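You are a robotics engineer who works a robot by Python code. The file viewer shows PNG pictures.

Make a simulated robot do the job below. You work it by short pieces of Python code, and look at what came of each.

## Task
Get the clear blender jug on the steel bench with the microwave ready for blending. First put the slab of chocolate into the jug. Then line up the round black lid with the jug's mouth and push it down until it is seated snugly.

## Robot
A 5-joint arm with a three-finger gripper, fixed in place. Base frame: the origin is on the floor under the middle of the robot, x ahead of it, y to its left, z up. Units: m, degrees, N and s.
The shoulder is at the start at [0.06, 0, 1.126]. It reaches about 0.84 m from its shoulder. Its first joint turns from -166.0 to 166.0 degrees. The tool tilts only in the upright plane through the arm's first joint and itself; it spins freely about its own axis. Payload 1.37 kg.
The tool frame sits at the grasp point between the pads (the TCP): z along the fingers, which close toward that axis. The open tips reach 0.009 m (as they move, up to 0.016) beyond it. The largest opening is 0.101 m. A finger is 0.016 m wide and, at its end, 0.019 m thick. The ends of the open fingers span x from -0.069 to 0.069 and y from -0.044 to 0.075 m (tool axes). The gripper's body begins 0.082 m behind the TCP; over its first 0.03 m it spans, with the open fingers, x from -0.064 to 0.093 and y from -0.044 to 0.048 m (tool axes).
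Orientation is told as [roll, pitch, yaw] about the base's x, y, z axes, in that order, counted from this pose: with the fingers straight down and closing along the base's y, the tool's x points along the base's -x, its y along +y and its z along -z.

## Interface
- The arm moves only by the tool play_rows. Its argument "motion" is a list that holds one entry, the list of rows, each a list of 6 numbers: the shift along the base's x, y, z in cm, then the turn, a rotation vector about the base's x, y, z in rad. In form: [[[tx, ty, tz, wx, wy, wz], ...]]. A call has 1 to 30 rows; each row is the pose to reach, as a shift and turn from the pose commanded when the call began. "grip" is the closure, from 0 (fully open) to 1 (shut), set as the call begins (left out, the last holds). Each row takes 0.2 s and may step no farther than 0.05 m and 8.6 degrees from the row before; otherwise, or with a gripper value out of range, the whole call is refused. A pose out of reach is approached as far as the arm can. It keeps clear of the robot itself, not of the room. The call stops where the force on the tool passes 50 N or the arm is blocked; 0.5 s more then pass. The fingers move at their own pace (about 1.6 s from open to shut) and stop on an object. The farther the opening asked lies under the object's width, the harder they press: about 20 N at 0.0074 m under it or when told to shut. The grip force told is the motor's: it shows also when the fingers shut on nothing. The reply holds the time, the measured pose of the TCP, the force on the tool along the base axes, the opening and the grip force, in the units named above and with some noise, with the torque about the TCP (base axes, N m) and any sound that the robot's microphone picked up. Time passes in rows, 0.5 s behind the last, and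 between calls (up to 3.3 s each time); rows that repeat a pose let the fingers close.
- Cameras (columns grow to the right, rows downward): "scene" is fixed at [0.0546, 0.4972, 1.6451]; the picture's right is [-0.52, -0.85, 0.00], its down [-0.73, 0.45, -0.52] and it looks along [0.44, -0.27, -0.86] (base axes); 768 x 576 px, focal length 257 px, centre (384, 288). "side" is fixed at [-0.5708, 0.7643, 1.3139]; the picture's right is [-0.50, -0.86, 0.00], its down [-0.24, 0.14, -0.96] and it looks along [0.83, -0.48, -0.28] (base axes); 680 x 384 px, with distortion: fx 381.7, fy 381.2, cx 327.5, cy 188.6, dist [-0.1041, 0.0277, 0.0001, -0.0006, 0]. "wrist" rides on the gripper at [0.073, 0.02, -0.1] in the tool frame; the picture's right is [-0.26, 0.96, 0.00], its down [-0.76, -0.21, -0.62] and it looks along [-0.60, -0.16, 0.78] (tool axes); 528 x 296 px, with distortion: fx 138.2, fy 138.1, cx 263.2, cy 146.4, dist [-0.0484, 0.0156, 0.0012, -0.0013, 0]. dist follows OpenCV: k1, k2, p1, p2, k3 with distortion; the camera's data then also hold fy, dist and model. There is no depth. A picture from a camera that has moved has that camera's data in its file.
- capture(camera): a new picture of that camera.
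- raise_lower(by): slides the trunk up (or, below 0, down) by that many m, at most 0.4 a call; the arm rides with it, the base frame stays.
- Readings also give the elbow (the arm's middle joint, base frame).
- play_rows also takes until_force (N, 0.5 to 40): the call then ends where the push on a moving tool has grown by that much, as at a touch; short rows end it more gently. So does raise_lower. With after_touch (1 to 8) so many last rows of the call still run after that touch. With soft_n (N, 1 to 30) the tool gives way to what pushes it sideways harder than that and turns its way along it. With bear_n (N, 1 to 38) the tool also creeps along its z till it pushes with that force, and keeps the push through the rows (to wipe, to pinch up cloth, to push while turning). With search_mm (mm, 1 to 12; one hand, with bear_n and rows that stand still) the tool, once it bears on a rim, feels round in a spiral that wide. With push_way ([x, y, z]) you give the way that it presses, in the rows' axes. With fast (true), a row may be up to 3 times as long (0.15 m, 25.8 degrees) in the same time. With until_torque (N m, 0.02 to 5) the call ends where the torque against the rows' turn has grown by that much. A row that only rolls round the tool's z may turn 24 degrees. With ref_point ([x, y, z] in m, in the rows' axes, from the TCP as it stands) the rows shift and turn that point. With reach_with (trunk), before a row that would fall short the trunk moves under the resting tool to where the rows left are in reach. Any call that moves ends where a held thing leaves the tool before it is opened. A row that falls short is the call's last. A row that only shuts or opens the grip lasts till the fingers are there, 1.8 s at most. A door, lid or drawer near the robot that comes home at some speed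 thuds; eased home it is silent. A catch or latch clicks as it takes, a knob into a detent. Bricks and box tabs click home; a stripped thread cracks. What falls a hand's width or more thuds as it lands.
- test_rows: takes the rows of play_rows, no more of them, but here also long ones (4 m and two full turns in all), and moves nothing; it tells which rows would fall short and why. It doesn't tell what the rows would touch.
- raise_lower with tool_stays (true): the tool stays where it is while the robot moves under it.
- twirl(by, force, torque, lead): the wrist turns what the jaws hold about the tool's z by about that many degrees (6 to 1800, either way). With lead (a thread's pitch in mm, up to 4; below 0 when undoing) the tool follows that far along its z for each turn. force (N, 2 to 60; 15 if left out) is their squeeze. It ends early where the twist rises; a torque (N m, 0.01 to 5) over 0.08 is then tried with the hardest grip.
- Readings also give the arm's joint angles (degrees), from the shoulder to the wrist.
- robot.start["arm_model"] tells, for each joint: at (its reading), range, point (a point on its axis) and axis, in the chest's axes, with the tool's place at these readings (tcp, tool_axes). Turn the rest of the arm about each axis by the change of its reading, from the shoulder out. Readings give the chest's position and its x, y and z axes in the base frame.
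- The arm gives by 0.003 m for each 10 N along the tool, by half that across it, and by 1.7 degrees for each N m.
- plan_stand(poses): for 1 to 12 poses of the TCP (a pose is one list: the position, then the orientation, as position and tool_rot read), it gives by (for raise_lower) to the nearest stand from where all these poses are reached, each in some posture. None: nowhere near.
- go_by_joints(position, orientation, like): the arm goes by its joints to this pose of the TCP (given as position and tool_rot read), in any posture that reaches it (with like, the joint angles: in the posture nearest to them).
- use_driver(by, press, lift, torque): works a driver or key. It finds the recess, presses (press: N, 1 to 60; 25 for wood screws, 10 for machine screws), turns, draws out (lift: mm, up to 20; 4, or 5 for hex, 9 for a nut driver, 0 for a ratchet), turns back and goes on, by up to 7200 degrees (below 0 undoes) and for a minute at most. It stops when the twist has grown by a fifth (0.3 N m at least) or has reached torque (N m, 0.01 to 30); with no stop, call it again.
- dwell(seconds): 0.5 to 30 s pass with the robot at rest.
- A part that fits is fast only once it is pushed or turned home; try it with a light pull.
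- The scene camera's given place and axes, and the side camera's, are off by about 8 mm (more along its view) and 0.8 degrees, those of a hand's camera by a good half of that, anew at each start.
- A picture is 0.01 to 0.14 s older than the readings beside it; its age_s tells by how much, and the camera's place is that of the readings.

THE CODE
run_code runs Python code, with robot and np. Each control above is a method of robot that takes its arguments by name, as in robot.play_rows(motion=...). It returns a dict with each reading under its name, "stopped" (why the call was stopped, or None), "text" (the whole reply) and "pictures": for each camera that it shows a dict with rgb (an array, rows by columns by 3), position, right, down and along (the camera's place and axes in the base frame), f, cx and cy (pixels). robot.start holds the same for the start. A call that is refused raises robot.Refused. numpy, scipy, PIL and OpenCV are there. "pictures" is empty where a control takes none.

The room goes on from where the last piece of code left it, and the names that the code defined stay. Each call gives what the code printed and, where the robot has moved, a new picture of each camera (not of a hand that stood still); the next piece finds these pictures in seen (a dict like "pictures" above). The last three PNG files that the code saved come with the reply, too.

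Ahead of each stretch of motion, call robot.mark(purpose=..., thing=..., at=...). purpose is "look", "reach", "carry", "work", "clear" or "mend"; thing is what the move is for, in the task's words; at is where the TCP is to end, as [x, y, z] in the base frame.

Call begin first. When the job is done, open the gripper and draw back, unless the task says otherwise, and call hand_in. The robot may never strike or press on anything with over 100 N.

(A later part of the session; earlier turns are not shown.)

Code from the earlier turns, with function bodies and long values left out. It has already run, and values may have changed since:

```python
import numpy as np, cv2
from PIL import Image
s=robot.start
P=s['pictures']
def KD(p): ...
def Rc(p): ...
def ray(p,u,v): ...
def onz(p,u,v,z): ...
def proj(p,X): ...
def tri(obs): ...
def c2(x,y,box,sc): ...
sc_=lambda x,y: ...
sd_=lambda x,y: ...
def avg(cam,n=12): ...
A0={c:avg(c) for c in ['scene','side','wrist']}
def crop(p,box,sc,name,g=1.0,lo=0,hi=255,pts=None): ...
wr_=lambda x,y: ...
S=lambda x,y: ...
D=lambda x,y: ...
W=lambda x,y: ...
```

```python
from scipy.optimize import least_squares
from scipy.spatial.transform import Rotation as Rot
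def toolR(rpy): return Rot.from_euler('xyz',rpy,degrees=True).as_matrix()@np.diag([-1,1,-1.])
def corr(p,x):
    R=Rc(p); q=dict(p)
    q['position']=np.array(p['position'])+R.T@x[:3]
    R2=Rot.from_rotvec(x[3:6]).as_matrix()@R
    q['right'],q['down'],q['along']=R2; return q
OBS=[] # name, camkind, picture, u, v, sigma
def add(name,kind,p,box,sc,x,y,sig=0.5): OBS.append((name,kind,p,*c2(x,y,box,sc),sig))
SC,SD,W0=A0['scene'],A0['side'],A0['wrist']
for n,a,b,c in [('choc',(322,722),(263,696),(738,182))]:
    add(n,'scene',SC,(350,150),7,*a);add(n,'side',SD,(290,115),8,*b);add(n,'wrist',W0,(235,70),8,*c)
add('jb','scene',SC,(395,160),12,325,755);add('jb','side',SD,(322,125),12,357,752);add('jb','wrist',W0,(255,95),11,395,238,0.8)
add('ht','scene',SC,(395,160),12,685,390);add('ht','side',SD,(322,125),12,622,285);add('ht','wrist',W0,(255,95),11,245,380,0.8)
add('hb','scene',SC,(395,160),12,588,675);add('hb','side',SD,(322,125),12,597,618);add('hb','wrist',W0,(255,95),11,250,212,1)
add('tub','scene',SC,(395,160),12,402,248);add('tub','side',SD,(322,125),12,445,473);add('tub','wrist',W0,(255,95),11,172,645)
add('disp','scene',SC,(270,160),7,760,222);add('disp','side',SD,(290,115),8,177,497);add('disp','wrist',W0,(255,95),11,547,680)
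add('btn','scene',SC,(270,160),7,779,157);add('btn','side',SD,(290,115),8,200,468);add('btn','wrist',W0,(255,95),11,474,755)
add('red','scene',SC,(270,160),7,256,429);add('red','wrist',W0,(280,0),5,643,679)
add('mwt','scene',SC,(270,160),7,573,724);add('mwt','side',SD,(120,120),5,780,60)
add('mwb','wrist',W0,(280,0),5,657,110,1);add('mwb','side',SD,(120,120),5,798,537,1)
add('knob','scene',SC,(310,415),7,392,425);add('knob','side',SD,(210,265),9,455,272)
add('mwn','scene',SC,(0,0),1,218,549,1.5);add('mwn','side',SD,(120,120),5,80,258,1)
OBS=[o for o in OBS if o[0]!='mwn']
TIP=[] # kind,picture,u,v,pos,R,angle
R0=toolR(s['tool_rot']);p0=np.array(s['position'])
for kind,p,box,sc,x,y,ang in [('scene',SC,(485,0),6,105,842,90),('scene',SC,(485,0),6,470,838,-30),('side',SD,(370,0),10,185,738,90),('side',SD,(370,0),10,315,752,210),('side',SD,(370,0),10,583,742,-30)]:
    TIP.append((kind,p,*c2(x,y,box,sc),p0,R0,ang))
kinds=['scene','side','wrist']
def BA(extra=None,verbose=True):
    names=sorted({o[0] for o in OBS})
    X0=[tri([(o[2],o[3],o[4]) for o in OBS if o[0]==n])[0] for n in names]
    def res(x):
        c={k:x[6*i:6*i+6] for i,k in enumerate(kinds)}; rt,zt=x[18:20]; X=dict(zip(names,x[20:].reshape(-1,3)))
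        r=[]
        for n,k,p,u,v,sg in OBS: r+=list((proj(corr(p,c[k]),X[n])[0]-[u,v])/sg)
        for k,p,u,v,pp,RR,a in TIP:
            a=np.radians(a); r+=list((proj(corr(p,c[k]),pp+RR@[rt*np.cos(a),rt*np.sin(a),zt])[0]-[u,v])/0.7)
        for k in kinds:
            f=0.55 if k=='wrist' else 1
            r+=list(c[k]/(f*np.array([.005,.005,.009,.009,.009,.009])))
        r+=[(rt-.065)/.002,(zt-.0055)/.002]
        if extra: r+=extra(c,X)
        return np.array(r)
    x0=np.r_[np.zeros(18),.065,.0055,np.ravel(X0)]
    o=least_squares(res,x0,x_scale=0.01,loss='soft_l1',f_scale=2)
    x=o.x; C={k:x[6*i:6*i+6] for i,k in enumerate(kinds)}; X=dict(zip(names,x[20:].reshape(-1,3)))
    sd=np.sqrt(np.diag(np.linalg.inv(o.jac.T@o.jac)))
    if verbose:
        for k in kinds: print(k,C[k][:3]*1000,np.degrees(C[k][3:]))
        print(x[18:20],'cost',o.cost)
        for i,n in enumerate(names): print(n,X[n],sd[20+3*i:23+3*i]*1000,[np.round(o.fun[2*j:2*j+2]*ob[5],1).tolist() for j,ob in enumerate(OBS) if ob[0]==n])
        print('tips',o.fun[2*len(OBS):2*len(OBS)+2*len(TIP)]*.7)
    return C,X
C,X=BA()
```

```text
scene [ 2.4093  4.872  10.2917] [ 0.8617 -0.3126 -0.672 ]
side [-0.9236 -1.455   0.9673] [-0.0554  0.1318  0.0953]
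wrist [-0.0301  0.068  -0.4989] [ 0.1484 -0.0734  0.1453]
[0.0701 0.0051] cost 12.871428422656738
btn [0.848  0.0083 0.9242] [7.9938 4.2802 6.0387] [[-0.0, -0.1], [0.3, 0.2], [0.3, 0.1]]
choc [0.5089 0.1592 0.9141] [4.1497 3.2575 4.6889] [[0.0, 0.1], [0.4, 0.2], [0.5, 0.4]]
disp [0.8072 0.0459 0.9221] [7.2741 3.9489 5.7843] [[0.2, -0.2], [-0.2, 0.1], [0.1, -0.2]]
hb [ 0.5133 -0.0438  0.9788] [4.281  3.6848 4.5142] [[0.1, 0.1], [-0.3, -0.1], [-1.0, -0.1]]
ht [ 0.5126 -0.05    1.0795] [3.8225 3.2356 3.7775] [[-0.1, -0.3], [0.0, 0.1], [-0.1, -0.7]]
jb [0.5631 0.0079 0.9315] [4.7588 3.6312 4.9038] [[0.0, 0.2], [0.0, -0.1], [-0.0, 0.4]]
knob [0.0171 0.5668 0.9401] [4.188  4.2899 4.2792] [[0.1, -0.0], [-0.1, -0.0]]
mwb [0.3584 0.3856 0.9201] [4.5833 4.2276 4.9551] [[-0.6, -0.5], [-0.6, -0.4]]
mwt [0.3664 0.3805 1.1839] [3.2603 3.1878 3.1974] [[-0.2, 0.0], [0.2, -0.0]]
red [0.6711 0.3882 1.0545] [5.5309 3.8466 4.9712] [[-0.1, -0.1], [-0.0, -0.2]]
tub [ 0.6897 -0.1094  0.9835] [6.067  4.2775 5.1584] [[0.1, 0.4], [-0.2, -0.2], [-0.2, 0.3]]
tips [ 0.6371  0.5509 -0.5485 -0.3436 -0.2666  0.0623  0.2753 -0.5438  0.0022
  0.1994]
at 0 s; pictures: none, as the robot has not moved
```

```python
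sc,sd,w0=corr(SC,C['scene']),corr(SD,C['side']),corr(W0,C['wrist'])
def circ(c,r,z,n=60):
    t=np.linspace(0,2*np.pi,n,endpoint=False); return np.c_[c[0]+r*np.cos(t),c[1]+r*np.sin(t),np.full(n,z)]
q=np.array([onz(sc,*c2(x,y,(270,160),7),0.912)[:2] for x,y in [(827,712),(937,712),(932,590),(827,590)]]);print(q,q.mean(0),np.linalg.norm(q-np.roll(q,-1,0),axis=1),[np.degrees(np.arctan2(*(q[j]-q[i])[::-1])) for i,j in [(0,3),(1,2),(1,0),(2,3)]])
q=np.array([onz(w0,*c2(x,y,(235,70),8),0.912)[:2] for x,y in [(838,122),(732,84),(643,243),(742,280)]]);print(q,q.mean(0),np.linalg.norm(q-np.roll(q,-1,0),axis=1),[np.degrees(np.arctan2(*(q[j]-q[i])[::-1])) for i,j in [(0,3),(1,2),(1,0),(2,3)]])
print('choc bottom',tri([(sc,*c2(827,720,(270,160),7)),(sd,*c2(196,747,(290,115),8))]),tri([(sc,*c2(937,720,(270,160),7)),(sd,*c2(326,747,(290,115),8))]))
J=X['jb'][:2]
def ov(p): return [(proj(p,circ(J,.048,.9315)),(255,0,0)),(proj(p,circ(J,.048,.902)),(255,255,0)),(proj(p,circ(J,.068,1.11)),(255,0,255))]
crop(sc,(395,160,475,245),12,'a.png',lo=30,hi=230,pts=ov(sc))
crop(sd,(322,125,392,205),12,'b.png',lo=20,hi=220,pts=ov(sd))
crop(w0,(255,95,345,185),11,'c.png',lo=50,hi=190,pts=ov(w0))
print('mw near corner', onz(sd,*c2(265,1048,(120,120),5),0.92), onz(sd,*c2(163,268,(120,120),5),1.184))
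print('handle', tri([(sd,*c2(753,195,(120,120),5)),(sc,355,335)]))
```

```text
[[0.494  0.2017]
 [0.4649 0.1559]
 [0.5302 0.1141]
 [0.5592 0.1597]] [0.5121 0.1578] [0.0543 0.0775 0.0541 0.0775] [np.float64(-32.78771133340218), np.float64(-32.64572799862024), np.float64(57.5755841526574), np.float64(57.56774080273161)]
[[0.491  0.2032]
 [0.4621 0.1553]
 [0.5266 0.1128]
 [0.5582 0.1604]] [0.5095 0.1579] [0.056  0.0773 0.0572 0.0797] [np.float64(-32.48987326375816), np.float64(-33.38749945968423), np.float64(58.883102890358884), np.float64(56.45771538613625)]
choc bottom (array([0.4953, 0.2006, 0.9031]), [np.float64(0.00013071930345367384), np.float64(0.00013071930345366522)]) (array([0.4653, 0.1552, 0.9043]), [np.float64(0.00014343039785763342), np.float64(0.0001434303978576265)])
mw near corner [0.0164 0.723  0.92  ] [0.0283 0.7196 1.184 ]
handle (array([0.2368, 0.4491, 1.1412]), [np.float64(0.0005909183085871393), np.float64(0.0005909183085871173)])
at 0 s; pictures: a.png, b.png, c.png
```

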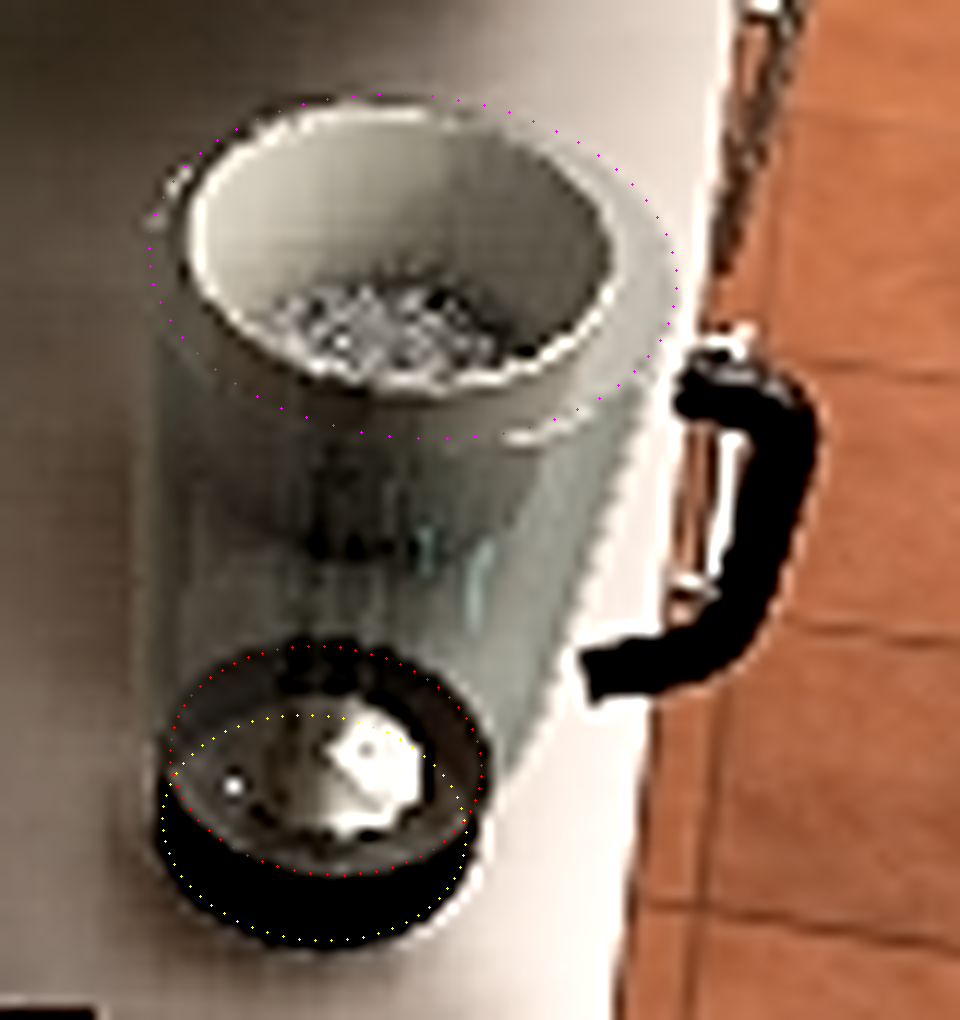

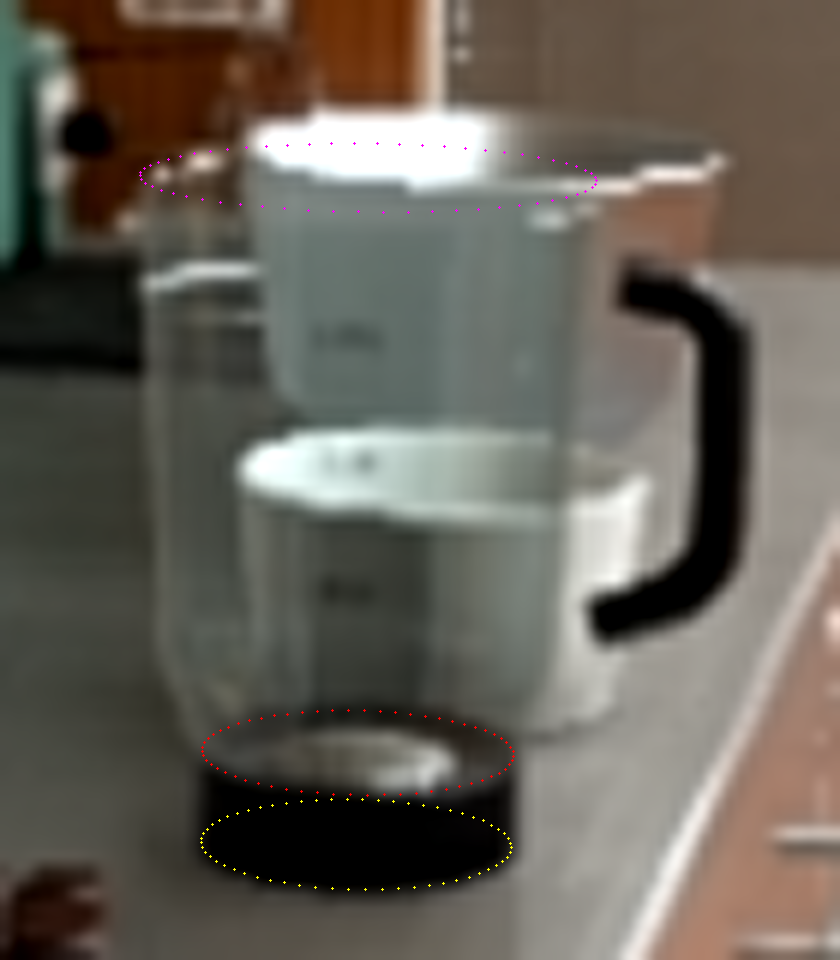

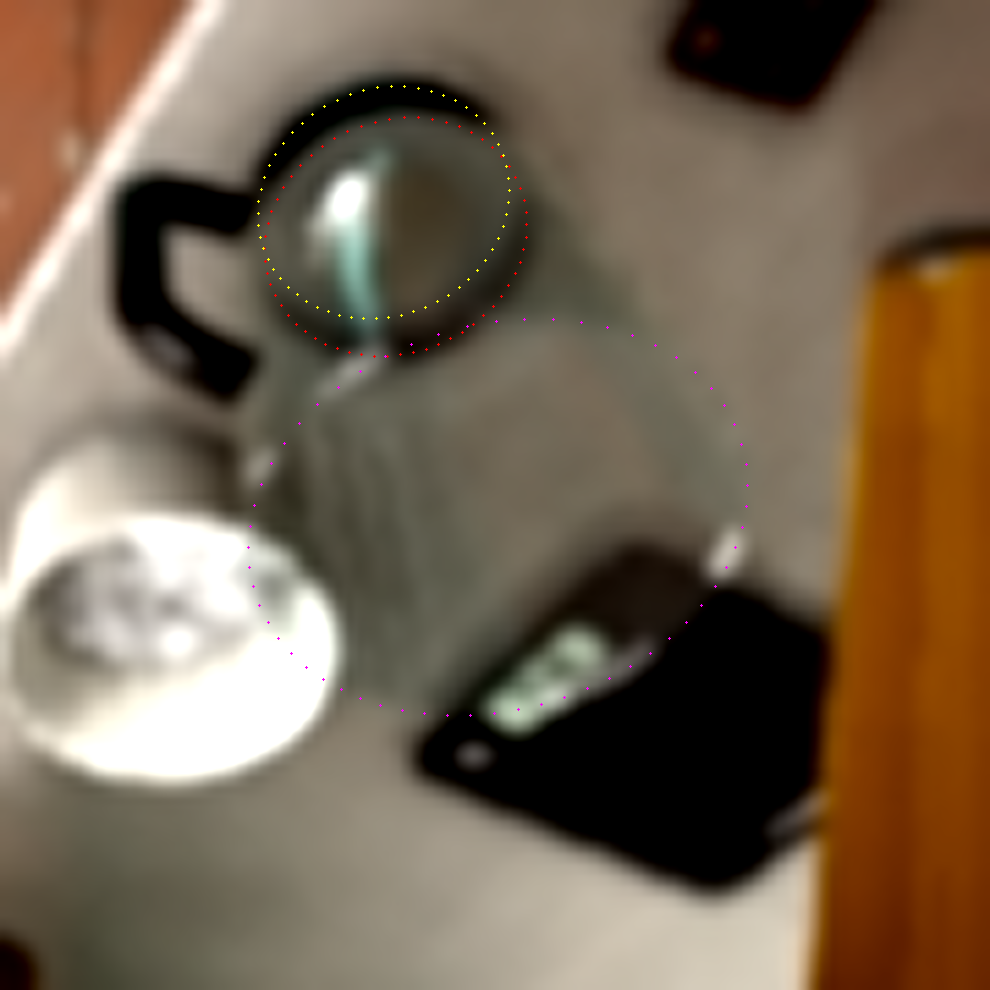

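```python
cmd={'p':np.array(s['position'],float),'R':toolR(s['tool_rot'])}
def bez(ctrl,n=400):
    ctrl=np.array(ctrl,float); t=np.linspace(0,1,n)[:,None,None]; Q=np.repeat(ctrl[None],n,0)
    while Q.shape[1]>1: Q=Q[:,:-1]*(1-t)+Q[:,1:]*t
    return Q[:,0]
def rows_path(path,yaw,n,turn=(0,1)):
    path=np.array(path,float); L=np.r_[0,np.cumsum(np.linalg.norm(np.diff(path,axis=0),axis=1))]
    rv=Rot.from_matrix(toolR([0,0,yaw])@cmd['R'].T).as_rotvec(); rows=[]
    for i in range(1,n+1):
        t=i/n; e=0.75*(3*t*t-2*t**3)+0.25*t
        p=np.array([np.interp(e*L[-1],L,path[:,k]) for k in range(3)])
        a=np.clip((e-turn[0])/(turn[1]-turn[0]),0,1)
        rows.append([*((p-cmd['p'])*100),*(rv*a)])
    return [[float(v) for v in r] for r in rows]
def play(rows,**k):
    r=robot.play_rows(motion=[rows],**k)
    if r['stopped'] is None:
        cmd['p']=cmd['p']+np.array(rows[-1][:3])/100; cmd['R']=Rot.from_rotvec(rows[-1][3:]).as_matrix()@cmd['R']
    else:
        cmd['p']=np.array(r['position'],float); cmd['R']=toolR(r['tool_rot'])
    print(r['text']); return r
YAW=57.3
tgt=np.array([0.5085,0.1595,1.0])
path=bez([cmd['p'],[0.43,0.08,1.32],[0.50,0.17,1.25],[tgt[0],tgt[1]+.003,1.13],tgt])
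rows=rows_path(path,YAW,14,(0,0.7))
print(np.max(np.linalg.norm(np.diff(np.array([[0]*6]+rows)[:,:3],axis=0),axis=1)),np.degrees(np.max(np.abs(np.diff(np.array([[0]*6]+rows)[:,5])))))
print([ (round(p[2],3),round(float(np.linalg.norm(p[:2]-J)),3)) for p in path[::40]])
print(robot.test_rows(motion=[rows])['text'])
print(robot.plan_stand(poses=[[0.509,0.159,0.915,0,0,YAW],[0.563,0.008,1.2,0,0,YAW],[0.017,0.567,0.93,0,0,YAW],[0.017,0.53,1.1,0,0,YAW]])['text'])
```

```text
4.752090603464657 7.994791736281787
[(np.float64(1.341), 0.209), (np.float64(1.33), 0.174), (np.float64(1.313), 0.151), (np.float64(1.289), 0.143), (np.float64(1.261), 0.144), (np.float64(1.227), 0.151), (np.float64(1.189), 0.157), (np.float64(1.146), 0.161), (np.float64(1.099), 0.163), (np.float64(1.05), 0.162)]
every row is in reach
by: None
at 0 s; pictures: scene, wrist, side
```

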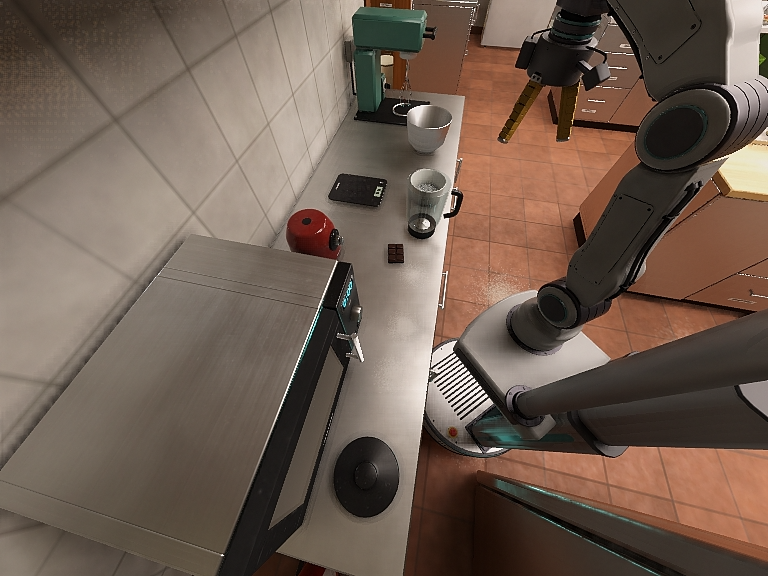

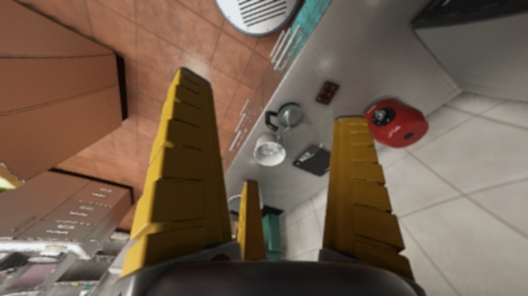

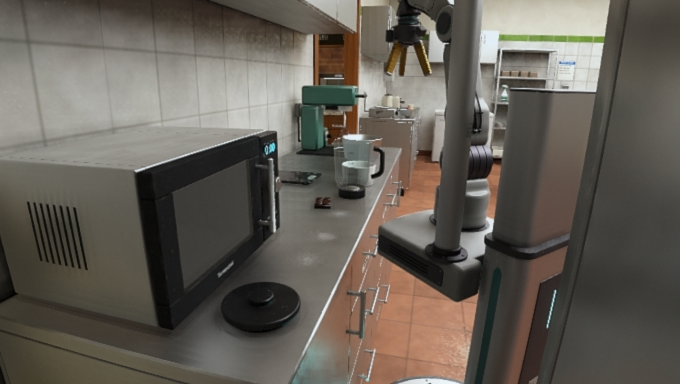

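```python
for ps in [[0.509,0.159,0.915,0,0,YAW],[0.563,0.008,1.2,0,0,YAW],[0.563,0.008,1.08,0,0,YAW],[0.017,0.567,0.93,0,0,YAW],[0.017,0.53,1.1,0,0,YAW],[0.017,0.567,1.0,0,0,YAW],[0.3,0.3,1.2,0,0,YAW]]:
    print(ps,robot.plan_stand(poses=[ps])['text'])
    print('   ',robot.test_rows(motion=[[[*map(float,(np.array(ps[:3])-cmd['p'])*100),0,0,float(np.radians(YAW))]]])['text'])
```

```text
[0.509, 0.159, 0.915, 0, 0, 57.3] by: 0.0
    every row is in reach
[0.563, 0.008, 1.2, 0, 0, 57.3] by: None
    every row is in reach
[0.563, 0.008, 1.08, 0, 0, 57.3] by: 0.0
    every row is in reach
[0.017, 0.567, 0.93, 0, 0, 57.3] by: 0.0
    every row is in reach
[0.017, 0.53, 1.1, 0, 0, 57.3] by: 0.0
    every row is in reach
[0.017, 0.567, 1.0, 0, 0, 57.3] by: None
    every row is in reach
[0.3, 0.3, 1.2, 0, 0, 57.3] by: 0.0
    every row is in reach
at 0 s; pictures: scene, wrist, side
```

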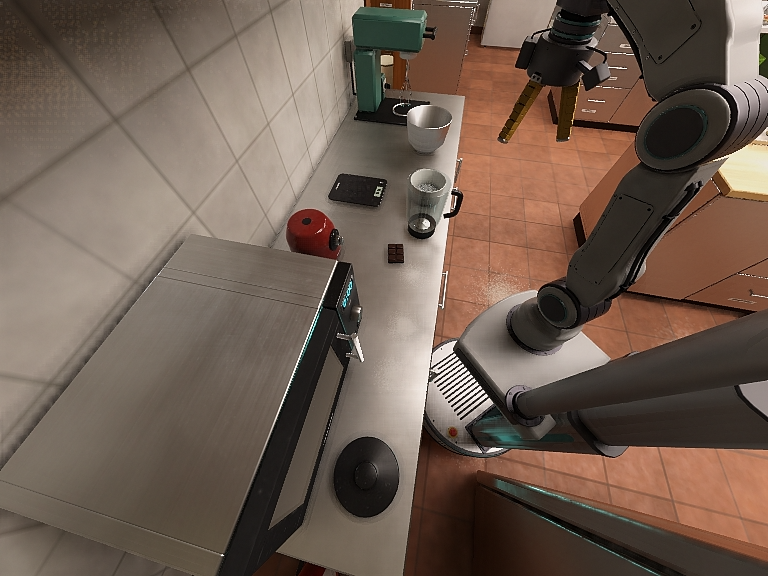

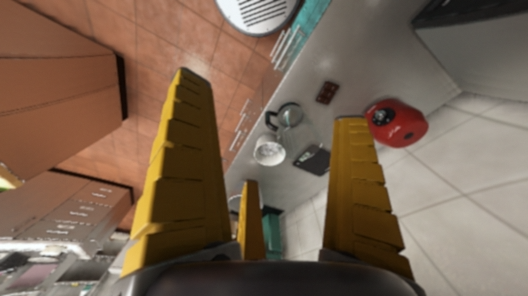

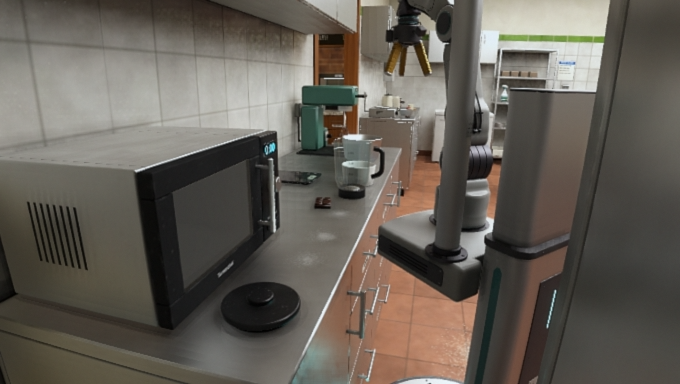

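```python
e1,e2=onz(sc,465,97,0.902),onz(sc,404,572,0.902); w1,w2=onz(sc,*c2(350,10,(270,160),7),0.902),onz(sc,*c2(5,612,(270,160),7),0.902)
ub=(e1-e2)[:2]; ub/=np.linalg.norm(ub); nb=np.array([-ub[1],ub[0]])
dep=lambda p:float((np.array(p)[:2]-e1[:2])@nb)
print(ub,nb,'wall',dep(w1),dep(w2),'jug',dep(J),'choc',dep(tgt),'lid',dep(X['knob']),'mw',dep(X['mwt']),dep([0.02,0.72]),'handle',dep([0.2368,0.4491]),'side cam',dep(sd['position']),'base',dep([0,0]))
crop(sd,(180,0,400,110),5,'a.png',g=0.7)
for uv in [(356,33),(300,0),(320,13)]:
    for z in (1.42,1.45,1.5): print(uv,z,onz(sd,*uv,z),round(dep(onz(sd,*uv,z)),3))
print([ (round(p[2],3),round(dep(p),3)) for p in path[::40]])
```

```text
[ 0.7089 -0.7054] [0.7054 0.7089] wall 0.6195445010130524 0.6220207971957306 jug 0.10206535487807648 choc 0.17106718942678578 lid 0.11315134345762394 mw 0.22753602831713401 0.2238097089739261 handle 0.18470408834198584 side cam -0.16028347414950708 base -0.30066953617323816
(356, 33) 1.42 [0.1856 0.254  1.42  ] 0.01
(356, 33) 1.45 [0.4013 0.1082 1.45  ] 0.059
(356, 33) 1.5 [ 0.7609 -0.1349  1.5   ] 0.14
(300, 0) 1.42 [-0.0802  0.524   1.42  ] 0.014
(300, 0) 1.45 [0.0595 0.4553 1.45  ] 0.064
(300, 0) 1.5 [0.2924 0.3408 1.5   ] 0.147
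(320, 13) 1.42 [-0.0041  0.4516  1.42  ] 0.017
(320, 13) 1.45 [0.1574 0.3622 1.45  ] 0.067
(320, 13) 1.5 [0.4266 0.2132 1.5   ] 0.151
[(np.float64(1.341), -0.082), (np.float64(1.33), -0.028), (np.float64(1.313), 0.022), (np.float64(1.289), 0.065), (np.float64(1.261), 0.101), (np.float64(1.227), 0.129), (np.float64(1.189), 0.149), (np.float64(1.146), 0.162), (np.float64(1.099), 0.169), (np.float64(1.05), 0.171)]
at 0 s; pictures: a.png
```

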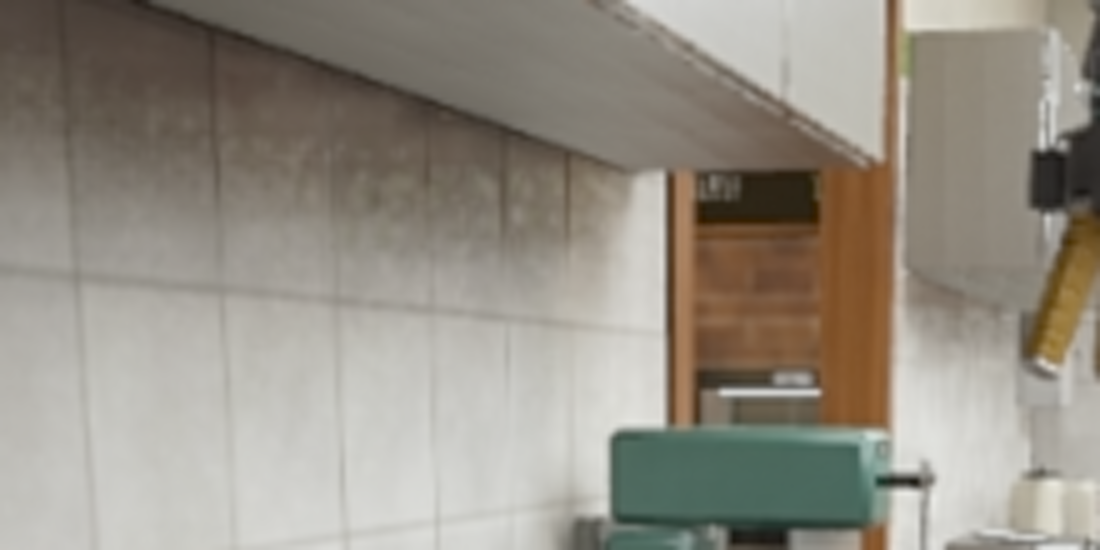

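```python
o,d=ray(sd,*c2(430,100,(180,0),5)); t=(0.62-dep(o))/(d[:2]@nb); zc=(o+t*d)[2]; print('cab z',zc,'front',dep(onz(sd,320,13,zc)))
assert zc>1.53
robot.mark(purpose='reach',thing='slab of chocolate',at=[0.5085,0.1595,0.917])
r=play(rows,grip=0.0)
A1={c:avg(c) for c in ['scene','side','wrist']}; r1=r
w=corr(A1['wrist'],C['wrist'])
def rect(c,hd,L,Wd,z,n=8):
    u=np.array([np.cos(np.radians(hd)),np.sin(np.radians(hd))]);v=np.array([-u[1],u[0]])
    cs=[np.array(c[:2])+a*L/2*u+b*Wd/2*v for a,b in [(1,1),(1,-1),(-1,-1),(-1,1)]]
    return np.array([[*(cs[i]+(cs[(i+1)%4]-cs[i])*k/n),z] for i in range(4) for k in range(n)])
crop(w,(0,0,528,296),2,'a.png',g=0.8,pts=[(proj(w,rect([.511,.158],-32.7,.0775,.054,.912)),(0,255,0))]+ov(w))
crop(w,(200,20,330,130),8,'b.png',g=0.7,pts=[(proj(w,rect([.511,.158],-32.7,.0775,.054,.912)),(0,255,0))])
```

```text
cab z 1.6007076652182546 front 0.3210351905383839
clock: 4.0
position: [0.5105, 0.1588, 1.0022]
tool_rot: [-0.1, 0.0, 57.3]
ft_force: [0.3, 1.3, 0.3]
wrist_torque: [0.02, 0.0, -0.03]
opening: 0.0982
grasp_force: 0.1
joint angles: [-19.3, 39.7, 0.0, 86.3, 0.0, 53.9, -38.0]
elbow: [0.2894, 0.0813, 1.363]
joints allow a turn about the tool's z of: [210.0, -130.0]
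trunk travel left (down, up): [-0.525, 0.065]
chest position: [0.0019, 0.001, 1.1254]
chest axes: [[1.0, 0.0, -0.0001], [0.0, 1.0, -0.0011], [0.0001, 0.0011, 1.0]]
Traceback (most recent call last):
  File "code12", line 12, in <module>
    crop(w,(0,0,528,296),2,'a.png',g=0.8,pts=[(proj(w,rect([.511,.158],-32.7,.0775,.054,.912)),(0,255,0))]+ov(w))
    ~~~~^^^^^^^^^^^^^^^^^^^^^^^^^^^^^^^^^^^^^^^^^^^^^^^^^^^^^^^^^^^^^^^^^^^^^^^^^^^^^^^^^^^^^^^^^^^^^^^^^^^^^^^^^
  File "code3", line 16, in crop
    cv2.circle(a,(int(round((u-box[0]+.5)*sc-.5)),int(round((v-box[1]+.5)*sc-.5))),1,col,-1)
    ~~~~~~~~~~^^^^^^^^^^^^^^^^^^^^^^^^^^^^^^^^^^^^^^^^^^^^^^^^^^^^^^^^^^^^^^^^^^^^^^^^^^^^^^
cv2.error: OpenCV(4.12.0) :-1: error: (-5:Bad argument) in function 'circle'
> Overload resolution failed:
>  - Can't parse 'center'. Sequence item with index 0 has a wrong type
>  - Can't parse 'center'. Sequence item with index 0 has a wrong type
at 4 s; pictures: scene, wrist, side
```

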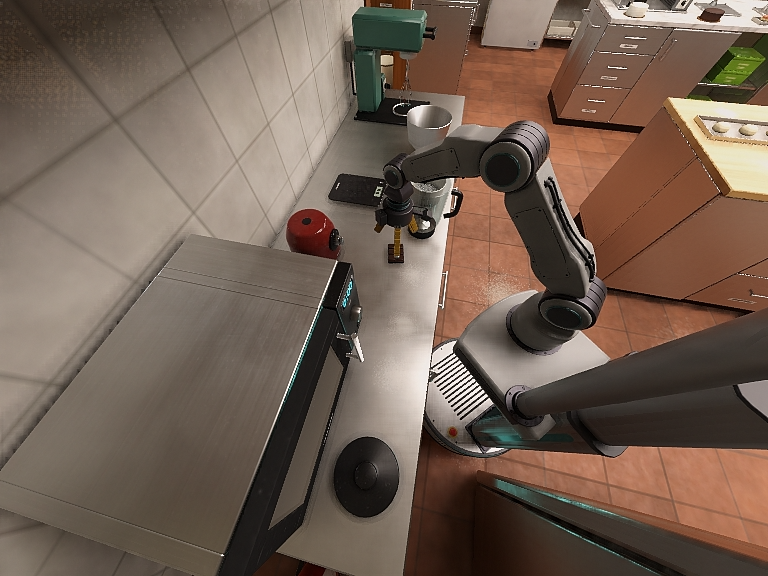

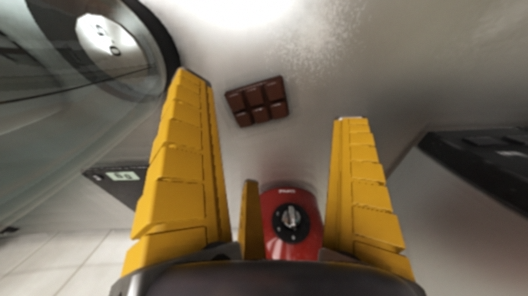

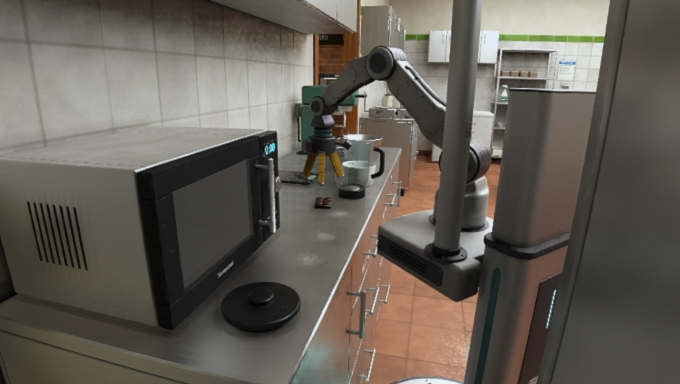

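```python
def crop(p,box,sc,name,g=1.0,lo=0,hi=255,pts=None):
    a=np.asarray(p['rgb'],float)[box[1]:box[3],box[0]:box[2]]
    a=cv2.resize(a,None,fx=sc,fy=sc,interpolation=cv2.INTER_CUBIC)
    a=(np.clip((a-lo)/(hi-lo),0,1)**g*255).astype(np.uint8).copy()
    for Q,col in (pts or []):
        for u,v in np.atleast_2d(Q):
            if box[0]<=u<=box[2] and box[1]<=v<=box[3]:
                cv2.circle(a,(int(round((u-box[0]+.5)*sc-.5)),int(round((v-box[1]+.5)*sc-.5))),1,col,-1)
    Image.fromarray(a).save(name)
print(A1['wrist']['position'],A1['wrist']['along'],robot.capture(camera='wrist')['text'])
crop(w,(0,0,330,260),3,'a.png',g=0.8,pts=[(proj(w,rect([.511,.158],-32.7,.0775,.054,.912)),(0,255,0))]+ov(w))
crop(w,(210,60,305,140),11,'b.png',g=0.7,pts=[(proj(w,rect([.511,.158],-32.7,.0775,.054,.912)),(0,255,0))])
crop(A1['side'],(290,130,380,220),11,'c.png',g=0.7)
```

```text
[0.4541 0.1082 1.101 ] [ 0.4619  0.4146 -0.7841] taken
at 4 s; pictures: a.png, b.png, c.png
```

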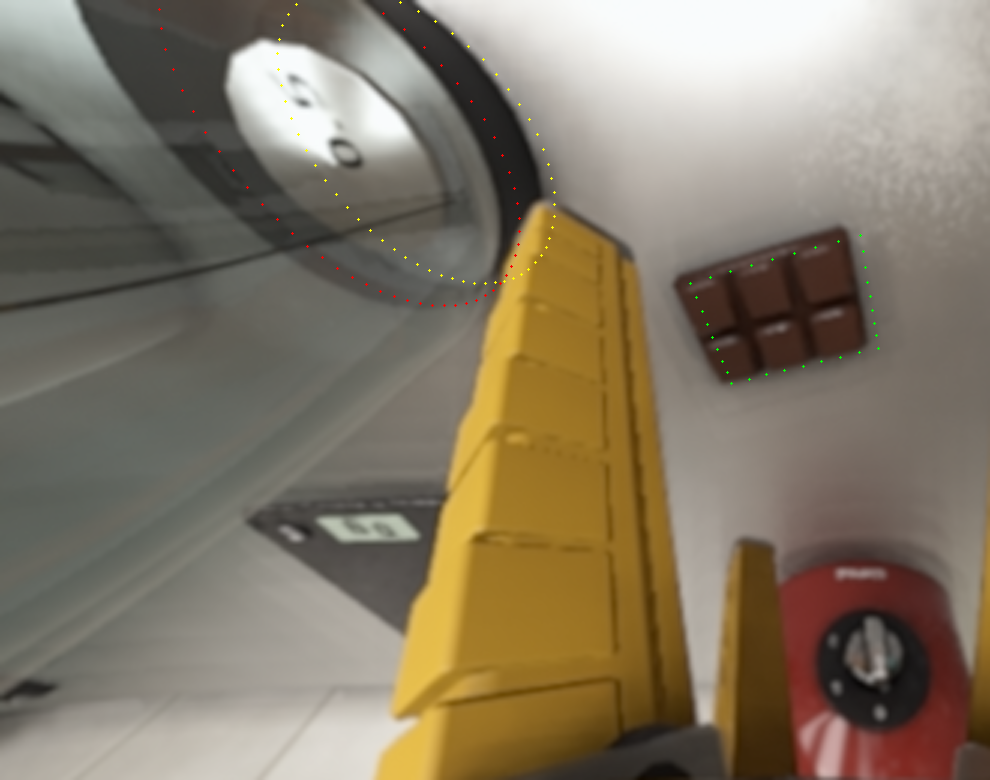

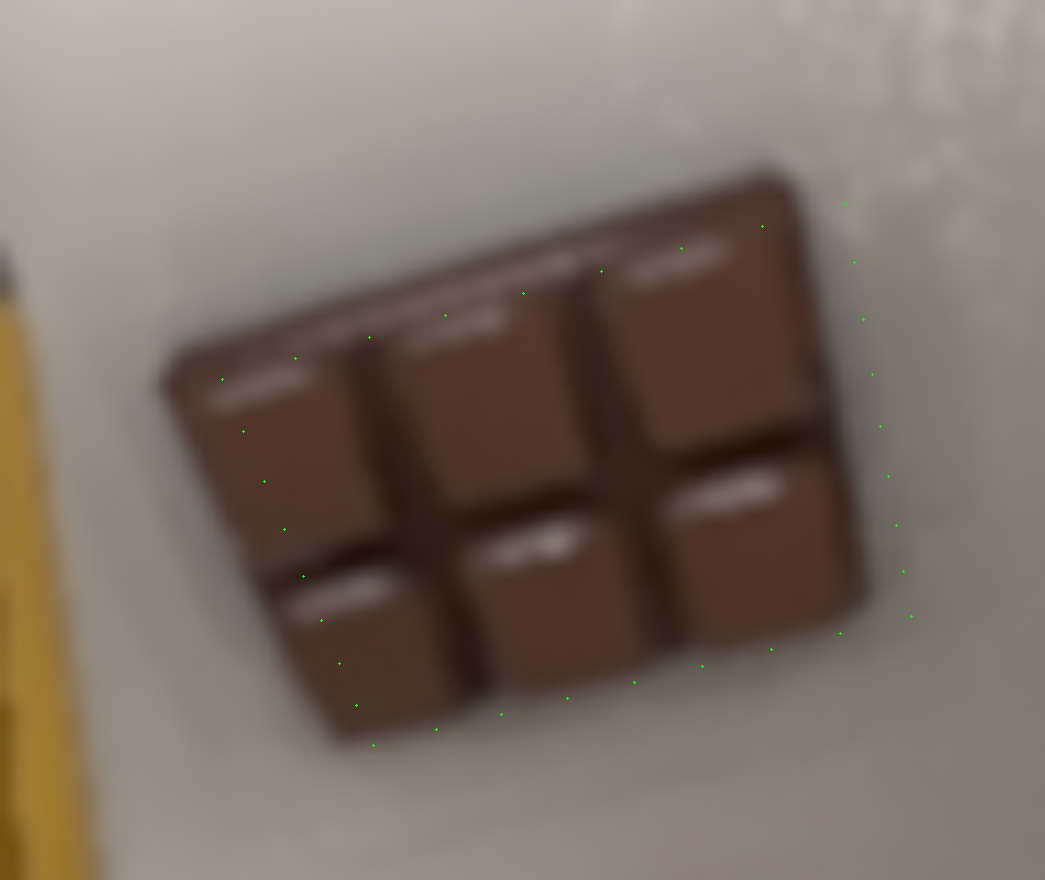

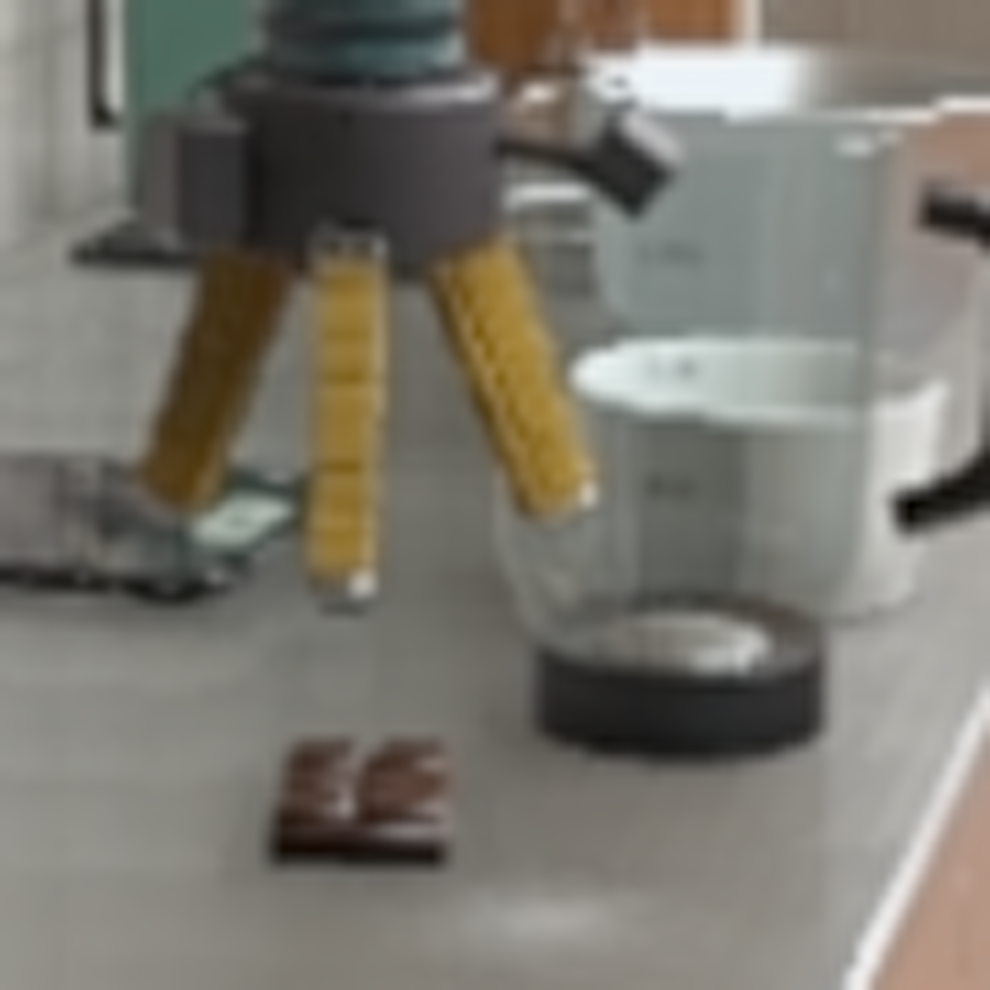

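```python
W1=A1['wrist']
add('choc','wrist',W1,(210,60),11,522,490,1.0)
add('disp','wrist',W1,(0,0),3,368,528,0.8)
add('btn','wrist',W1,(0,0),3,290,532,1.0)
# chocolate bottom corners
add('cnr','wrist',W1,(210,60),11,788,165,0.7);add('cnr','wrist',W0,(235,70),8,730,80,0.8);add('cnr','scene',SC,(270,160),7,937,720,0.5);add('cnr','side',SD,(290,115),8,326,747,.5)
R1=toolR(r1['tool_rot']);p1=np.array(r1['position'])-[0,0,0.001]
for x,y,ang in [(343,590,90),(175,495,210),(563,505,-30)]:
    TIP.append(('side',A1['side'],*c2(x,y,(290,130),11),p1,R1,ang))
C,X=BA()
w=corr(W1,C['wrist'])
for z in (0.900,0.904,0.908):
    q=np.array([onz(w,*c2(x,y,(210,60),11),zz)[:2] for x,y,zz in [(165,360,z),(788,165,z),(870,605,z+.008),(335,750,z+.008)]]);print(z,q.mean(0),np.linalg.norm(q-np.roll(q,-1,0),axis=1),[round(np.degrees(np.arctan2(*(q[j]-q[i])[::-1])),1) for i,j in [(1,0),(2,3),(0,3),(1,2)]])
```

```text
scene [ 2.7343  5.337  11.4496] [ 0.6353 -0.2771 -0.7339]
side [-1.12   -0.7781 -0.9944] [-0.0581  0.0962  0.2395]
wrist [ 0.6591 -0.1554  5.9608] [0.5107 0.177  0.0623]
[0.0701 0.004 ] cost 17.78438750665066
btn [0.8563 0.0026 0.921 ] [5.6966 2.9552 3.7972] [[0.1, -0.1], [0.4, 0.2], [0.1, 0.2], [0.3, 0.5]]
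choc [0.5167 0.1544 0.9099] [2.4384 1.6375 3.0094] [[-0.1, -0.4], [0.3, 0.4], [0.2, 0.6], [0.9, -0.3]]
cnr [0.4694 0.1527 0.9023] [1.9314 1.5001 2.85  ] [[-0.0, -0.2], [-0.0, 0.1], [-0.1, 0.1], [-0.2, -0.1]]
disp [0.8146 0.0414 0.9197] [5.1196 2.5339 3.6028] [[0.2, -0.2], [-0.2, -0.0], [0.1, -0.1], [0.1, -0.2]]
hb [ 0.5176 -0.0476  0.9773] [3.406  2.8732 3.3953] [[0.1, 0.1], [-0.4, -0.1], [-1.3, -0.3]]
ht [ 0.5159 -0.0529  1.079 ] [3.0408 2.5086 2.9709] [[-0.1, -0.3], [-0.0, 0.0], [-0.3, -0.8]]
jb [0.5682 0.0038 0.9293] [3.6182 2.6076 3.4549] [[0.0, 0.2], [-0.0, -0.1], [-0.1, 0.3]]
knob [0.0197 0.5657 0.9367] [2.8605 2.4878 3.2908] [[0.1, -0.0], [-0.1, -0.0]]
mwb [0.3666 0.3817 0.9152] [2.9691 2.8203 3.5653] [[-0.5, -0.4], [-0.6, -0.4]]
mwt [0.3691 0.3793 1.1828] [2.9882 2.1389 2.5956] [[-0.3, 0.0], [0.3, 0.0]]
red [0.6798 0.3856 1.0493] [3.6341 2.3543 3.6229] [[-0.0, -0.0], [-0.0, -0.0]]
tub [ 0.6944 -0.1133  0.9824] [4.5432 3.2449 3.7415] [[0.1, 0.5], [-0.3, -0.3], [-0.3, 0.3]]
tips [ 0.7435  0.6559 -0.3713 -0.319  -0.2211 -0.1281  0.2843 -0.6697 -0.0663
  0.1151  0.4851  0.1963  0.1019  0.5407  0.041   0.1502]
0.9 [0.5184 0.1558] [0.0807 0.0547 0.0778 0.0557] [np.float64(-31.7), np.float64(-31.0), np.float64(60.1), np.float64(57.1)]
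0.904 [0.5171 0.1548] [0.079  0.0535 0.0762 0.0545] [np.float64(-31.7), np.float64(-31.0), np.float64(60.1), np.float64(57.1)]
0.908 [0.5158 0.1539] [0.0774 0.0523 0.0745 0.0532] [np.float64(-31.7), np.float64(-31.0), np.float64(60.2), np.float64(57.1)]
at 4 s; pictures: none, as the robot has not moved
```

```python
meas=np.array([0.5105,0.1588,1.0012]); off=meas-cmd['p']; print(off)
tg=np.array([0.516,0.1553,0.922])-off
robot.mark(purpose='reach',thing='slab of chocolate',at=[0.516,0.1553,0.915])
YAW=58.0
r=play(rows_path(bez([cmd['p'],[tg[0],tg[1],0.97],tg]),YAW,6))
rows=[[0,0,-0.15*i,0,0,0] for i in range(1,13)]
rows+=[[0,0,rows[-1][2]+0.25,0,0,0],[0,0,rows[-1][2]+0.5,0,0,0]]
r=play(rows,until_force=2.5,after_touch=2)
```

```text
[ 0.002  -0.0007  0.0012]
clock: 5.5
position: [0.5157, 0.1559, 0.9252]
tool_rot: [-0.3, -0.3, 57.9]
ft_force: [-0.3, 1.7, 5.3]
wrist_torque: [0.11, -0.32, 0.06]
opening: 0.0989
grasp_force: 0.3
joint angles: [-18.8, 47.7, 0.0, 88.9, 0.0, 42.9, -39.1]
elbow: [0.3198, 0.0885, 1.3246]
joints allow a turn about the tool's z of: [210.0, -130.0]
trunk travel left (down, up): [-0.525, 0.065]
chest position: [-0.0007, -0.0011, 1.1264]
chest axes: [[1.0, 0.0001, 0.0004], [-0.0001, 1.0, -0.0011], [-0.0004, 0.0011, 1.0]]
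clock: 7.1
position: [0.5155, 0.1538, 0.9295]
tool_rot: [-0.2, -0.2, 58.0]
ft_force: [-0.6, -0.1, -0.7]
wrist_torque: [0.06, -0.01, 0.0]
opening: 0.0984
grasp_force: 0.1
joint angles: [-18.6, 47.1, 0.0, 89.0, 0.0, 43.6, -39.3]
elbow: [0.3179, 0.0853, 1.3293]
joints allow a turn about the tool's z of: [210.0, -130.0]
a touch in row 2; it went on from row 13
trunk travel left (down, up): [-0.525, 0.065]
chest position: [-0.0006, 0.0013, 1.1265]
chest axes: [[1.0, 0.0, -0.0002], [0.0, 1.0, -0.0011], [0.0002, 0.0011, 1.0]]
at 7 s; pictures: scene, wrist, side
```

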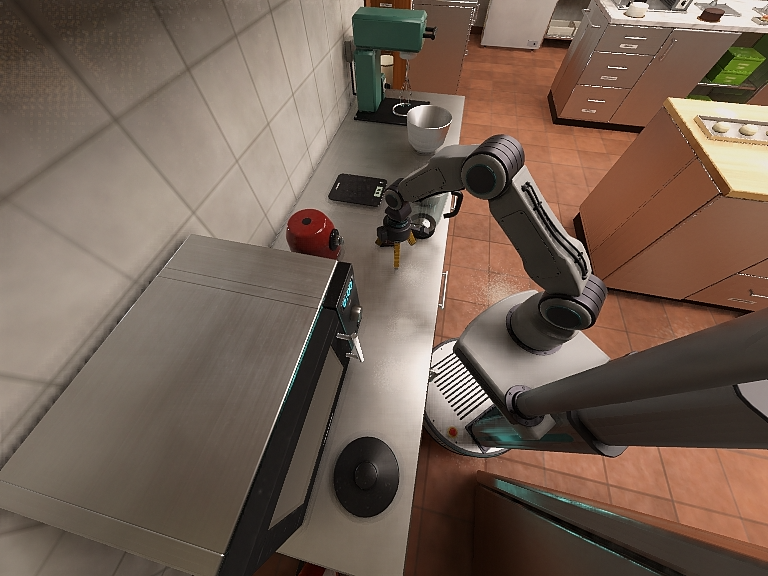

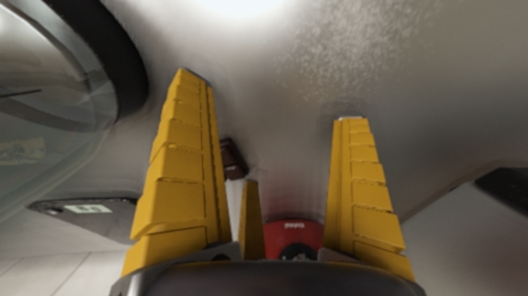

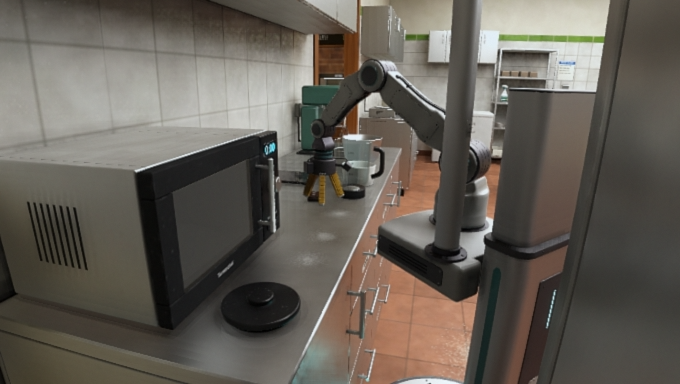

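```python
A2={c:avg(c) for c in ['scene','side','wrist']}; r2=r
w=corr(A2['wrist'],C['wrist']); print(A2['wrist']['position'])
RC=rect([.517,.1548],-31.7,.078,.054,.910)
crop(w,(150,50,400,240),4,'a.png',g=0.7,pts=[(proj(w,RC),(0,255,0))])
p=corr(A2['scene'],C['scene']);crop(p,(360,200,450,290),11,'b.png',g=0.6,pts=[(proj(p,RC),(0,255,0))])
p=corr(A2['side'],C['side']);crop(p,(290,140,380,230),11,'c.png',g=0.6,pts=[(proj(p,RC),(0,255,0))])
```

```text
[0.4598 0.1034 1.0283]
at 7 s; pictures: a.png, b.png, c.png
```

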